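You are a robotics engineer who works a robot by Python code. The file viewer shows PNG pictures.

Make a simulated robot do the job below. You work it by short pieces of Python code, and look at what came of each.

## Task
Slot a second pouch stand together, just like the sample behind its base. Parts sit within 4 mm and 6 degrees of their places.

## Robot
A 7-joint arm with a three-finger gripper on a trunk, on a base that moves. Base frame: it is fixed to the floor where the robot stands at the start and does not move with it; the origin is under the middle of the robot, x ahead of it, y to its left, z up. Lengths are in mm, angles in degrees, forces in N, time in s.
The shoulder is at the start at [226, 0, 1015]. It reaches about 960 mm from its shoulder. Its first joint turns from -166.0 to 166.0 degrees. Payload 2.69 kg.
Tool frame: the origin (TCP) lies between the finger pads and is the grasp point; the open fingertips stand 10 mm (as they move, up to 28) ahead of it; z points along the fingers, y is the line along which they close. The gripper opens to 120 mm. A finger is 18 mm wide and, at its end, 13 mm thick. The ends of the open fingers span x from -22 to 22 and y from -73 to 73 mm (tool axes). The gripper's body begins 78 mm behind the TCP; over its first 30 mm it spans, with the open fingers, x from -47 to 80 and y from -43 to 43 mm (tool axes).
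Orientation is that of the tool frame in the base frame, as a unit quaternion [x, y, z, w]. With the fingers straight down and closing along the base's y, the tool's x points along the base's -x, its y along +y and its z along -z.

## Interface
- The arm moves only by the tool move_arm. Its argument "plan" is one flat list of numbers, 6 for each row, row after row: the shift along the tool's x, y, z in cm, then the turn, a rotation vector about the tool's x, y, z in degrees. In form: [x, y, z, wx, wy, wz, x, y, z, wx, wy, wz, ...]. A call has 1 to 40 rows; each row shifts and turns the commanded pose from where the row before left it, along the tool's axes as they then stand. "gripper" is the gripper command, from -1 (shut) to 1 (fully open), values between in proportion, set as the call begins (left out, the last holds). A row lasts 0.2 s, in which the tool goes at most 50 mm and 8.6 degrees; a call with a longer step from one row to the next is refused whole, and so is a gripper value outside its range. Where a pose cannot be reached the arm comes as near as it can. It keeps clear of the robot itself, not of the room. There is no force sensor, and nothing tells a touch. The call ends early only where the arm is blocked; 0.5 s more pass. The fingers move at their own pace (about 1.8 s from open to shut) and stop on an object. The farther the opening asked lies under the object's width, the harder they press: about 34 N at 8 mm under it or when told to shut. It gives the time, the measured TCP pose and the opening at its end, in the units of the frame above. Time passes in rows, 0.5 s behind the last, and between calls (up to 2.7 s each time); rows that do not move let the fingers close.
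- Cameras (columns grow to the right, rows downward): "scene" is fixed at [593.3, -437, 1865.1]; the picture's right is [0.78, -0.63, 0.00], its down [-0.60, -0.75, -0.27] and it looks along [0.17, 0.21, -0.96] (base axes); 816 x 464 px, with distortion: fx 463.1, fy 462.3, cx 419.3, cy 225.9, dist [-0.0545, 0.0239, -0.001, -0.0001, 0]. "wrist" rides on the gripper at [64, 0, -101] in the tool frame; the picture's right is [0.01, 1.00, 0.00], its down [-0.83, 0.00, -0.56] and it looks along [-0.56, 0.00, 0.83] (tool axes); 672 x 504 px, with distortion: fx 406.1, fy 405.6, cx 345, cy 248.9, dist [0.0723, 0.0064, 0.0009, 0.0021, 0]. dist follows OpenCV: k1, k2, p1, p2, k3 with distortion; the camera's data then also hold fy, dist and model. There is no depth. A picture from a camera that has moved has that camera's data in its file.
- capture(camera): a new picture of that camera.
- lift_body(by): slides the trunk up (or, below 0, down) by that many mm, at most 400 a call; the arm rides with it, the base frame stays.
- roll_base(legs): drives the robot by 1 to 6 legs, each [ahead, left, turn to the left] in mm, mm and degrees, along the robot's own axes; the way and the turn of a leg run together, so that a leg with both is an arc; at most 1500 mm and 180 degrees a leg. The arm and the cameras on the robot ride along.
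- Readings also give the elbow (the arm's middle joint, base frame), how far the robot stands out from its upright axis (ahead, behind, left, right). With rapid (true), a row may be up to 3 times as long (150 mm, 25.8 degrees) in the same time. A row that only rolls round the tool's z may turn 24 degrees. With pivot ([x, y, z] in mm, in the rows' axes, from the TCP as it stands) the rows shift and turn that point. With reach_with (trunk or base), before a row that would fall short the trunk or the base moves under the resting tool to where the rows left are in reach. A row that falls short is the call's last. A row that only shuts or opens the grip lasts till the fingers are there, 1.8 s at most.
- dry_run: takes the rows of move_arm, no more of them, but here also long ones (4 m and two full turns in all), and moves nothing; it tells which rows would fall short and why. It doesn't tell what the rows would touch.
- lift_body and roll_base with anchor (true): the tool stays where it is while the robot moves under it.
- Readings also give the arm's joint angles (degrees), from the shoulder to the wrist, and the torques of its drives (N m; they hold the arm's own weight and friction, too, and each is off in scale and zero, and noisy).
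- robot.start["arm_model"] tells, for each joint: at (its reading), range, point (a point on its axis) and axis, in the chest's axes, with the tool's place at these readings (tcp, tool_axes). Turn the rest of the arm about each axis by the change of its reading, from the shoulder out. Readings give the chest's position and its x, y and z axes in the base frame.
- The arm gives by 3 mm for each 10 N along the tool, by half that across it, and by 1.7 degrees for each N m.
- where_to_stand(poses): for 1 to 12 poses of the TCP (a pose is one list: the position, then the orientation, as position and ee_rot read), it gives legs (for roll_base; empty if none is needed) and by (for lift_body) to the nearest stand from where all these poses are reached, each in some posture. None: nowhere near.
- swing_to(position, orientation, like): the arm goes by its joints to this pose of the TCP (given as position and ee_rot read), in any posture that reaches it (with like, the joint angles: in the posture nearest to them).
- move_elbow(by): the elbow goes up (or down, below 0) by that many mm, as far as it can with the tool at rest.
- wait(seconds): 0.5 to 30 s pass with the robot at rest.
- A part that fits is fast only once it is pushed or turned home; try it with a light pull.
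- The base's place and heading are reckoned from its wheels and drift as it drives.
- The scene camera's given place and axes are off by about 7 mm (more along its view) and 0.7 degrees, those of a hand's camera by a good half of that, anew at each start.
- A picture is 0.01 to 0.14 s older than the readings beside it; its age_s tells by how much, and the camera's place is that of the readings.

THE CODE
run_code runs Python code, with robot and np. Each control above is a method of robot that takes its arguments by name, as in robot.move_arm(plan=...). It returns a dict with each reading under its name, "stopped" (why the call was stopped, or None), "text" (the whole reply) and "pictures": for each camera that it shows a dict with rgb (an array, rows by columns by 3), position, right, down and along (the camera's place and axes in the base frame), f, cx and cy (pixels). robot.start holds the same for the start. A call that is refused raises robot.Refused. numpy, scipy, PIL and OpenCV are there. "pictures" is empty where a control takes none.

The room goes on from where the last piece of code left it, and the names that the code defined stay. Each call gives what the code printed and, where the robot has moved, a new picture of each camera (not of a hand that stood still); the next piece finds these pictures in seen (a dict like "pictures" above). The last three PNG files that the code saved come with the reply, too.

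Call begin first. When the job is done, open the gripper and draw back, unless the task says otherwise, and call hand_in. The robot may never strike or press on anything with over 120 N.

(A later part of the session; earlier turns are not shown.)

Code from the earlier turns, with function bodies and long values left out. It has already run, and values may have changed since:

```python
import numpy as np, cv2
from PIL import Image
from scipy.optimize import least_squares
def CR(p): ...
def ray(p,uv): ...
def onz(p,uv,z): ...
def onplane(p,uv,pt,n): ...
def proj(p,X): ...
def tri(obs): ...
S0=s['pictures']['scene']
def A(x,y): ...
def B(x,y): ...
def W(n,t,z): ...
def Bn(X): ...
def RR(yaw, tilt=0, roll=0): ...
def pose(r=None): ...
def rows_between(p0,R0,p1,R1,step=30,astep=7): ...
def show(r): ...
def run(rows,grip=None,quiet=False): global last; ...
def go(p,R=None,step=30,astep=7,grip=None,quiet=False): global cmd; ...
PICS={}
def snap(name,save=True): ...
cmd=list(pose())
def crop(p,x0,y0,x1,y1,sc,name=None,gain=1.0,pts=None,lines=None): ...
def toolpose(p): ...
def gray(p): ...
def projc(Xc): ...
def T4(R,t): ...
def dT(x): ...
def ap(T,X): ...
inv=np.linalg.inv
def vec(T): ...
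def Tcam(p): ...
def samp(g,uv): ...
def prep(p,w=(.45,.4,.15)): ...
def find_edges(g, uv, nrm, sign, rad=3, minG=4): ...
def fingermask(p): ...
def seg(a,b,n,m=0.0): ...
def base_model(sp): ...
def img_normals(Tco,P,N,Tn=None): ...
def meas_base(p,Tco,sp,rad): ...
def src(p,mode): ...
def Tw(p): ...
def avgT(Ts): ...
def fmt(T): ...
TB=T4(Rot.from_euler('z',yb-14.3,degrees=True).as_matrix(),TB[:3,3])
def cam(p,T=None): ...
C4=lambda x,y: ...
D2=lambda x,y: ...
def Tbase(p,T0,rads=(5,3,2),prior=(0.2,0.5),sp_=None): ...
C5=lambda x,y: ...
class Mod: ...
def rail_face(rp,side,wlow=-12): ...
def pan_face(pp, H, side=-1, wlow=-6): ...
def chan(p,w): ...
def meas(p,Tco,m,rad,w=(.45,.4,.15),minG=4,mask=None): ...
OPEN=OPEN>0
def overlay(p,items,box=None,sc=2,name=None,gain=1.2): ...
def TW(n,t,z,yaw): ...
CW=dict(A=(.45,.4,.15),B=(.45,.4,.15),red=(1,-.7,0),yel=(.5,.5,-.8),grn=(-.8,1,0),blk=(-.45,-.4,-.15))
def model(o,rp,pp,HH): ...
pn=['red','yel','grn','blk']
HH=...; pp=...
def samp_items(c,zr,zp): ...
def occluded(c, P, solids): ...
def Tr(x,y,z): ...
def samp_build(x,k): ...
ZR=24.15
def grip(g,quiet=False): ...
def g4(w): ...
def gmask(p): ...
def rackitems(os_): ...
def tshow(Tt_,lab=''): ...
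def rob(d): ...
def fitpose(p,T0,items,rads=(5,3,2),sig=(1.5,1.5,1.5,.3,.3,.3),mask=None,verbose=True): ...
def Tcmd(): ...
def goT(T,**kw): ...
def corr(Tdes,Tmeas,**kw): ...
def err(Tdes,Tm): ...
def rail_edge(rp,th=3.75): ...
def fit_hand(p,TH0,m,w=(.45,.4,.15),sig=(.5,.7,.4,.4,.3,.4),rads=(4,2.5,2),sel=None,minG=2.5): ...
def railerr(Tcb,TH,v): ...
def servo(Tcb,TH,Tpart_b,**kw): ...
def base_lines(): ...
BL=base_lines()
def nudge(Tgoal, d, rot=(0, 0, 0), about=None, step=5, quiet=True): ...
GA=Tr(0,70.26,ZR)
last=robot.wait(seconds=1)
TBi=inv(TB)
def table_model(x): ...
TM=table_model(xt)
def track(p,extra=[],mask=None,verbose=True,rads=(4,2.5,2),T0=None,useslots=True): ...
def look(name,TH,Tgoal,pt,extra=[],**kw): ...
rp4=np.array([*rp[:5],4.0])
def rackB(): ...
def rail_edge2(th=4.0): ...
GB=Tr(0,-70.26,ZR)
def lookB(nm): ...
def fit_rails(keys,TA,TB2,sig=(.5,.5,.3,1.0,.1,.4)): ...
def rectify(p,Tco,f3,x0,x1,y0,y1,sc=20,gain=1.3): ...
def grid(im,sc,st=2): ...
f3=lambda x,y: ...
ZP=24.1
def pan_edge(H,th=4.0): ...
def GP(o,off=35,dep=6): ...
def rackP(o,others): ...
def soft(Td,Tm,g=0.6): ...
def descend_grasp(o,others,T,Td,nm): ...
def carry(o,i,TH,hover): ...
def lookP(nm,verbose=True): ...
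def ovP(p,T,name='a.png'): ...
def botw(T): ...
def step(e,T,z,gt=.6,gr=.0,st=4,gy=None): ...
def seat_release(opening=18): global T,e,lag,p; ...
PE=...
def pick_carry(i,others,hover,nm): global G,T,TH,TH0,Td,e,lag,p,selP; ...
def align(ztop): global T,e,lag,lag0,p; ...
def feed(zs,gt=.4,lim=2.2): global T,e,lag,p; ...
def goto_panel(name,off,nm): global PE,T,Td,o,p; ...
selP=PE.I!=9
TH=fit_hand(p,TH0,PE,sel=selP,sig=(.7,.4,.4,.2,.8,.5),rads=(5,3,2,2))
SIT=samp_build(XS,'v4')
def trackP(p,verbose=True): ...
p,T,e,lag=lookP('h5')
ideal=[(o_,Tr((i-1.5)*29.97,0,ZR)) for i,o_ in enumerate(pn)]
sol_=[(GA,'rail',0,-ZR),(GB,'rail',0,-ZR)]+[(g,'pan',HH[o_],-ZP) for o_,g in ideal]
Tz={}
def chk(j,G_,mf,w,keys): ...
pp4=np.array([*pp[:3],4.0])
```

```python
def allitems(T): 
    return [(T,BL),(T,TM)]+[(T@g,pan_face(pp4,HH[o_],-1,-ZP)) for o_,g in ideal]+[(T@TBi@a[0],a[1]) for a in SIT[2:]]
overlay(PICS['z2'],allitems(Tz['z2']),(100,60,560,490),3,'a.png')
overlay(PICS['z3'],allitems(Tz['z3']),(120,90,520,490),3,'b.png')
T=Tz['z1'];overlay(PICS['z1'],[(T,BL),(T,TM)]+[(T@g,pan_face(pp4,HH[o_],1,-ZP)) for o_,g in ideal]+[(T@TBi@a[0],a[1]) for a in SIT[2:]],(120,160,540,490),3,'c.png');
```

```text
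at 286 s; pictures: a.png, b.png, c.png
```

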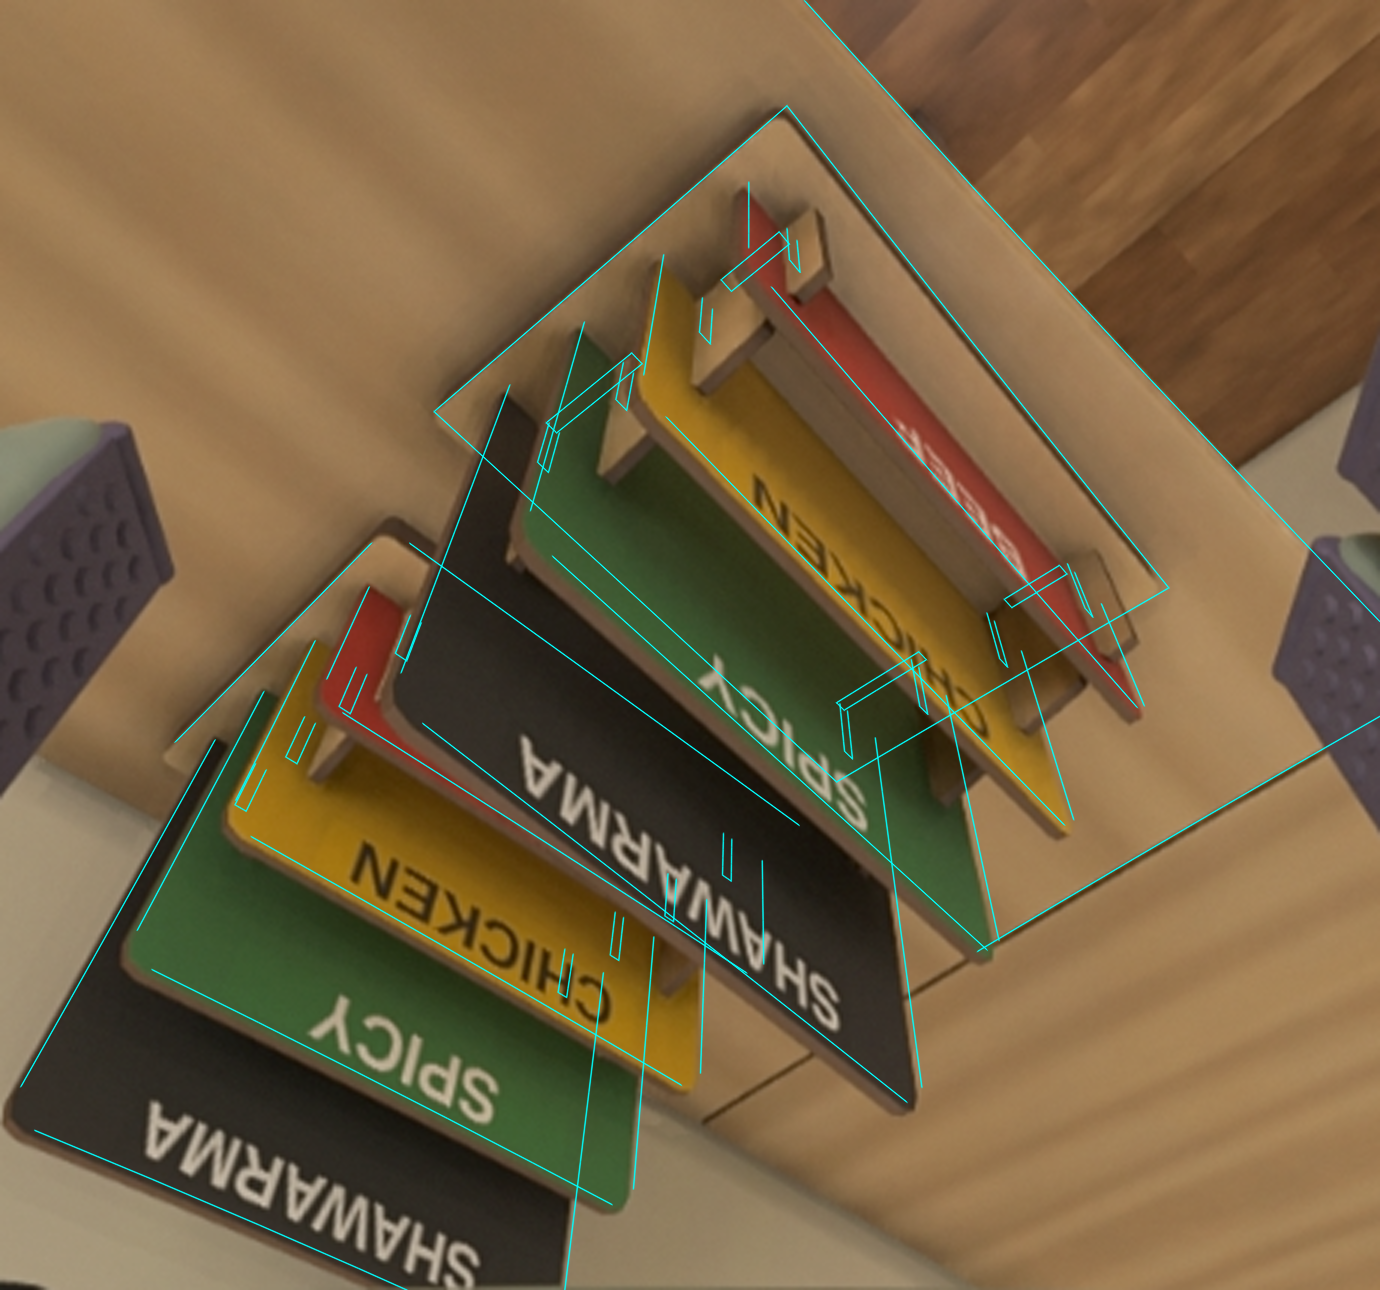

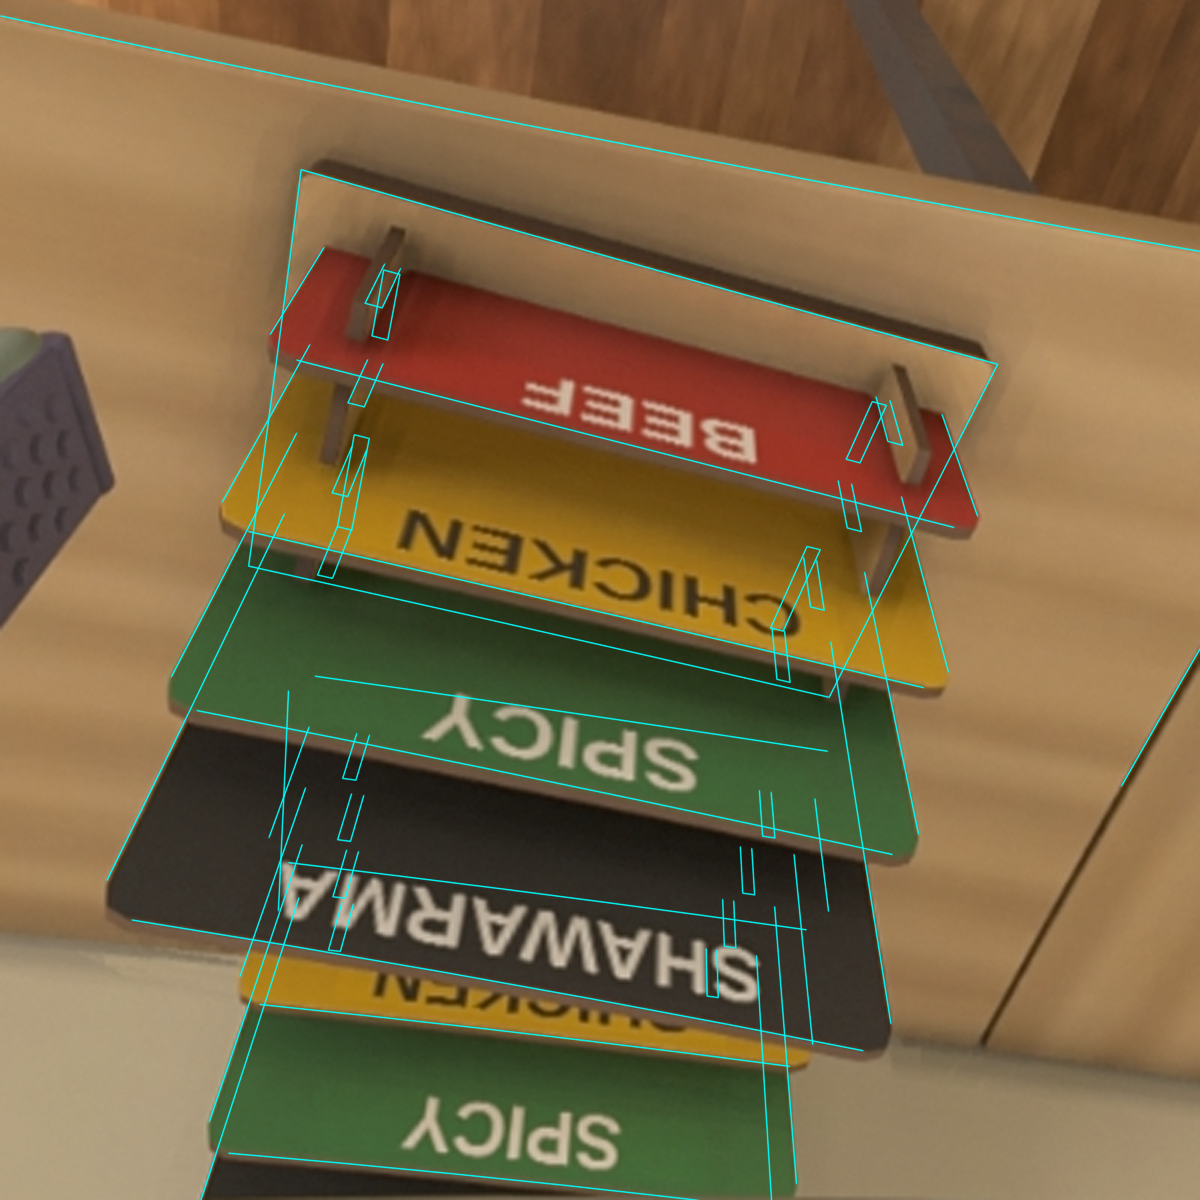

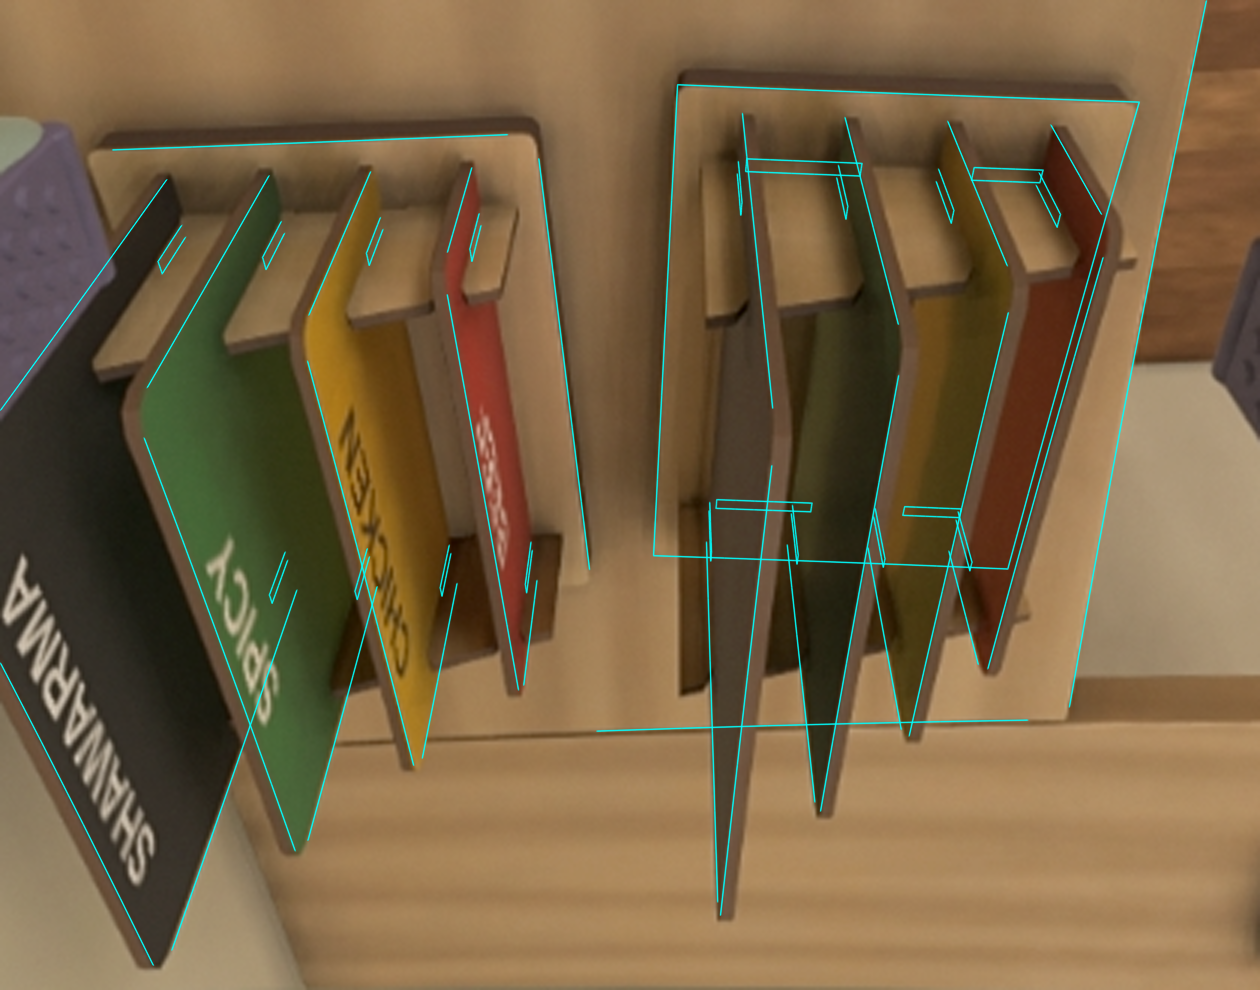

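```python
for j,G_ in enumerate((GA,GB)): print('rail',j,chk(j,G_,lambda k:rail_face(rp4,1 if inv(Tz[k])[1,3]>G_[1,3] else -1,-20),CW['A'],['z1','z3']))
for j,(o_,G_) in enumerate(ideal): print(o_,chk(j+2,G_,lambda k:pan_face(pp4,HH[o_],1 if inv(Tz[k])[0,3]>G_[0,3] else -1,-20),CW[o_] if o_!='blk' else(-1,0,.7),['z1','z3']))
a=robot.capture(camera='scene')['pictures']['scene']['rgb']
Image.fromarray(np.vstack([S0['rgb'],a])).save('a.png')
```

```text
rail 0 (array([ 1.62,  1.5 ,  0.9 ,  2.2 , -0.11,  0.57]), 32)
rail 1 (array([-0.48,  0.59, -0.09,  0.49,  0.06,  0.26]), 46)
red (array([ 0.  , -0.61, -1.  , -0.06,  0.32, -0.07]), 73)
yel (array([ 0.36, -0.36, -0.48, -0.17, -0.21, -0.13]), 61)
grn (array([ 1.11, -0.35, -0.56, -0.12, -0.12, -0.23]), 88)
blk (array([ 0.22,  0.31, -0.11,  0.03, -0.02, -0.01]), 89)
at 286 s; pictures: a.png
```

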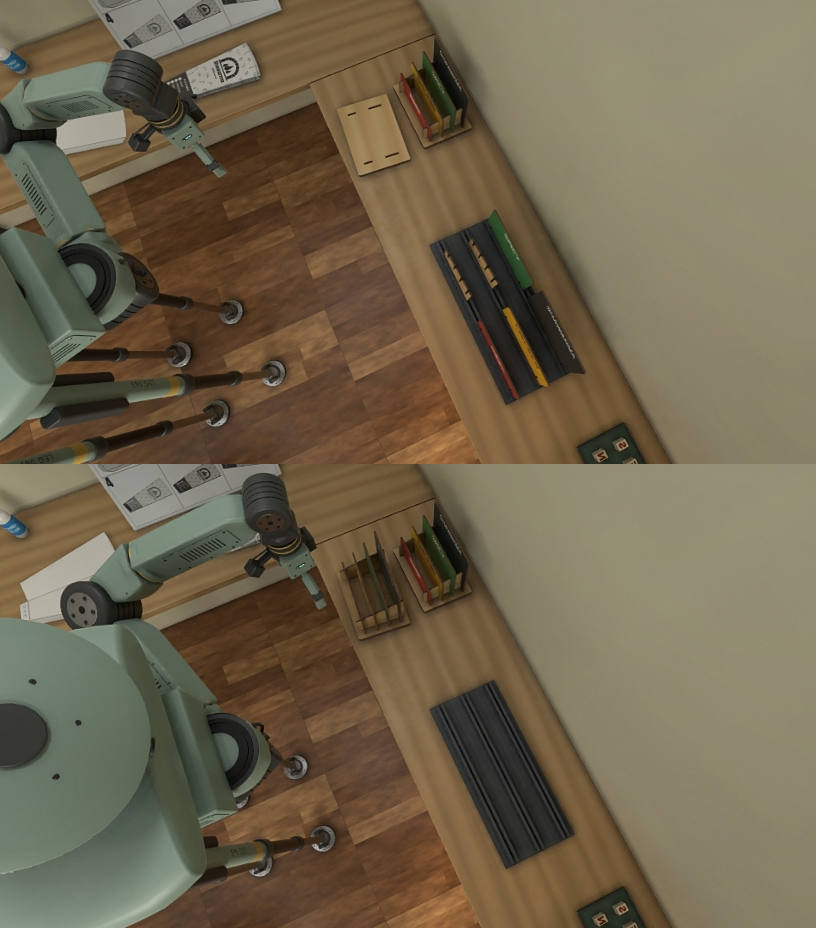

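Request:
hand_in()

```text
Handed in.
```

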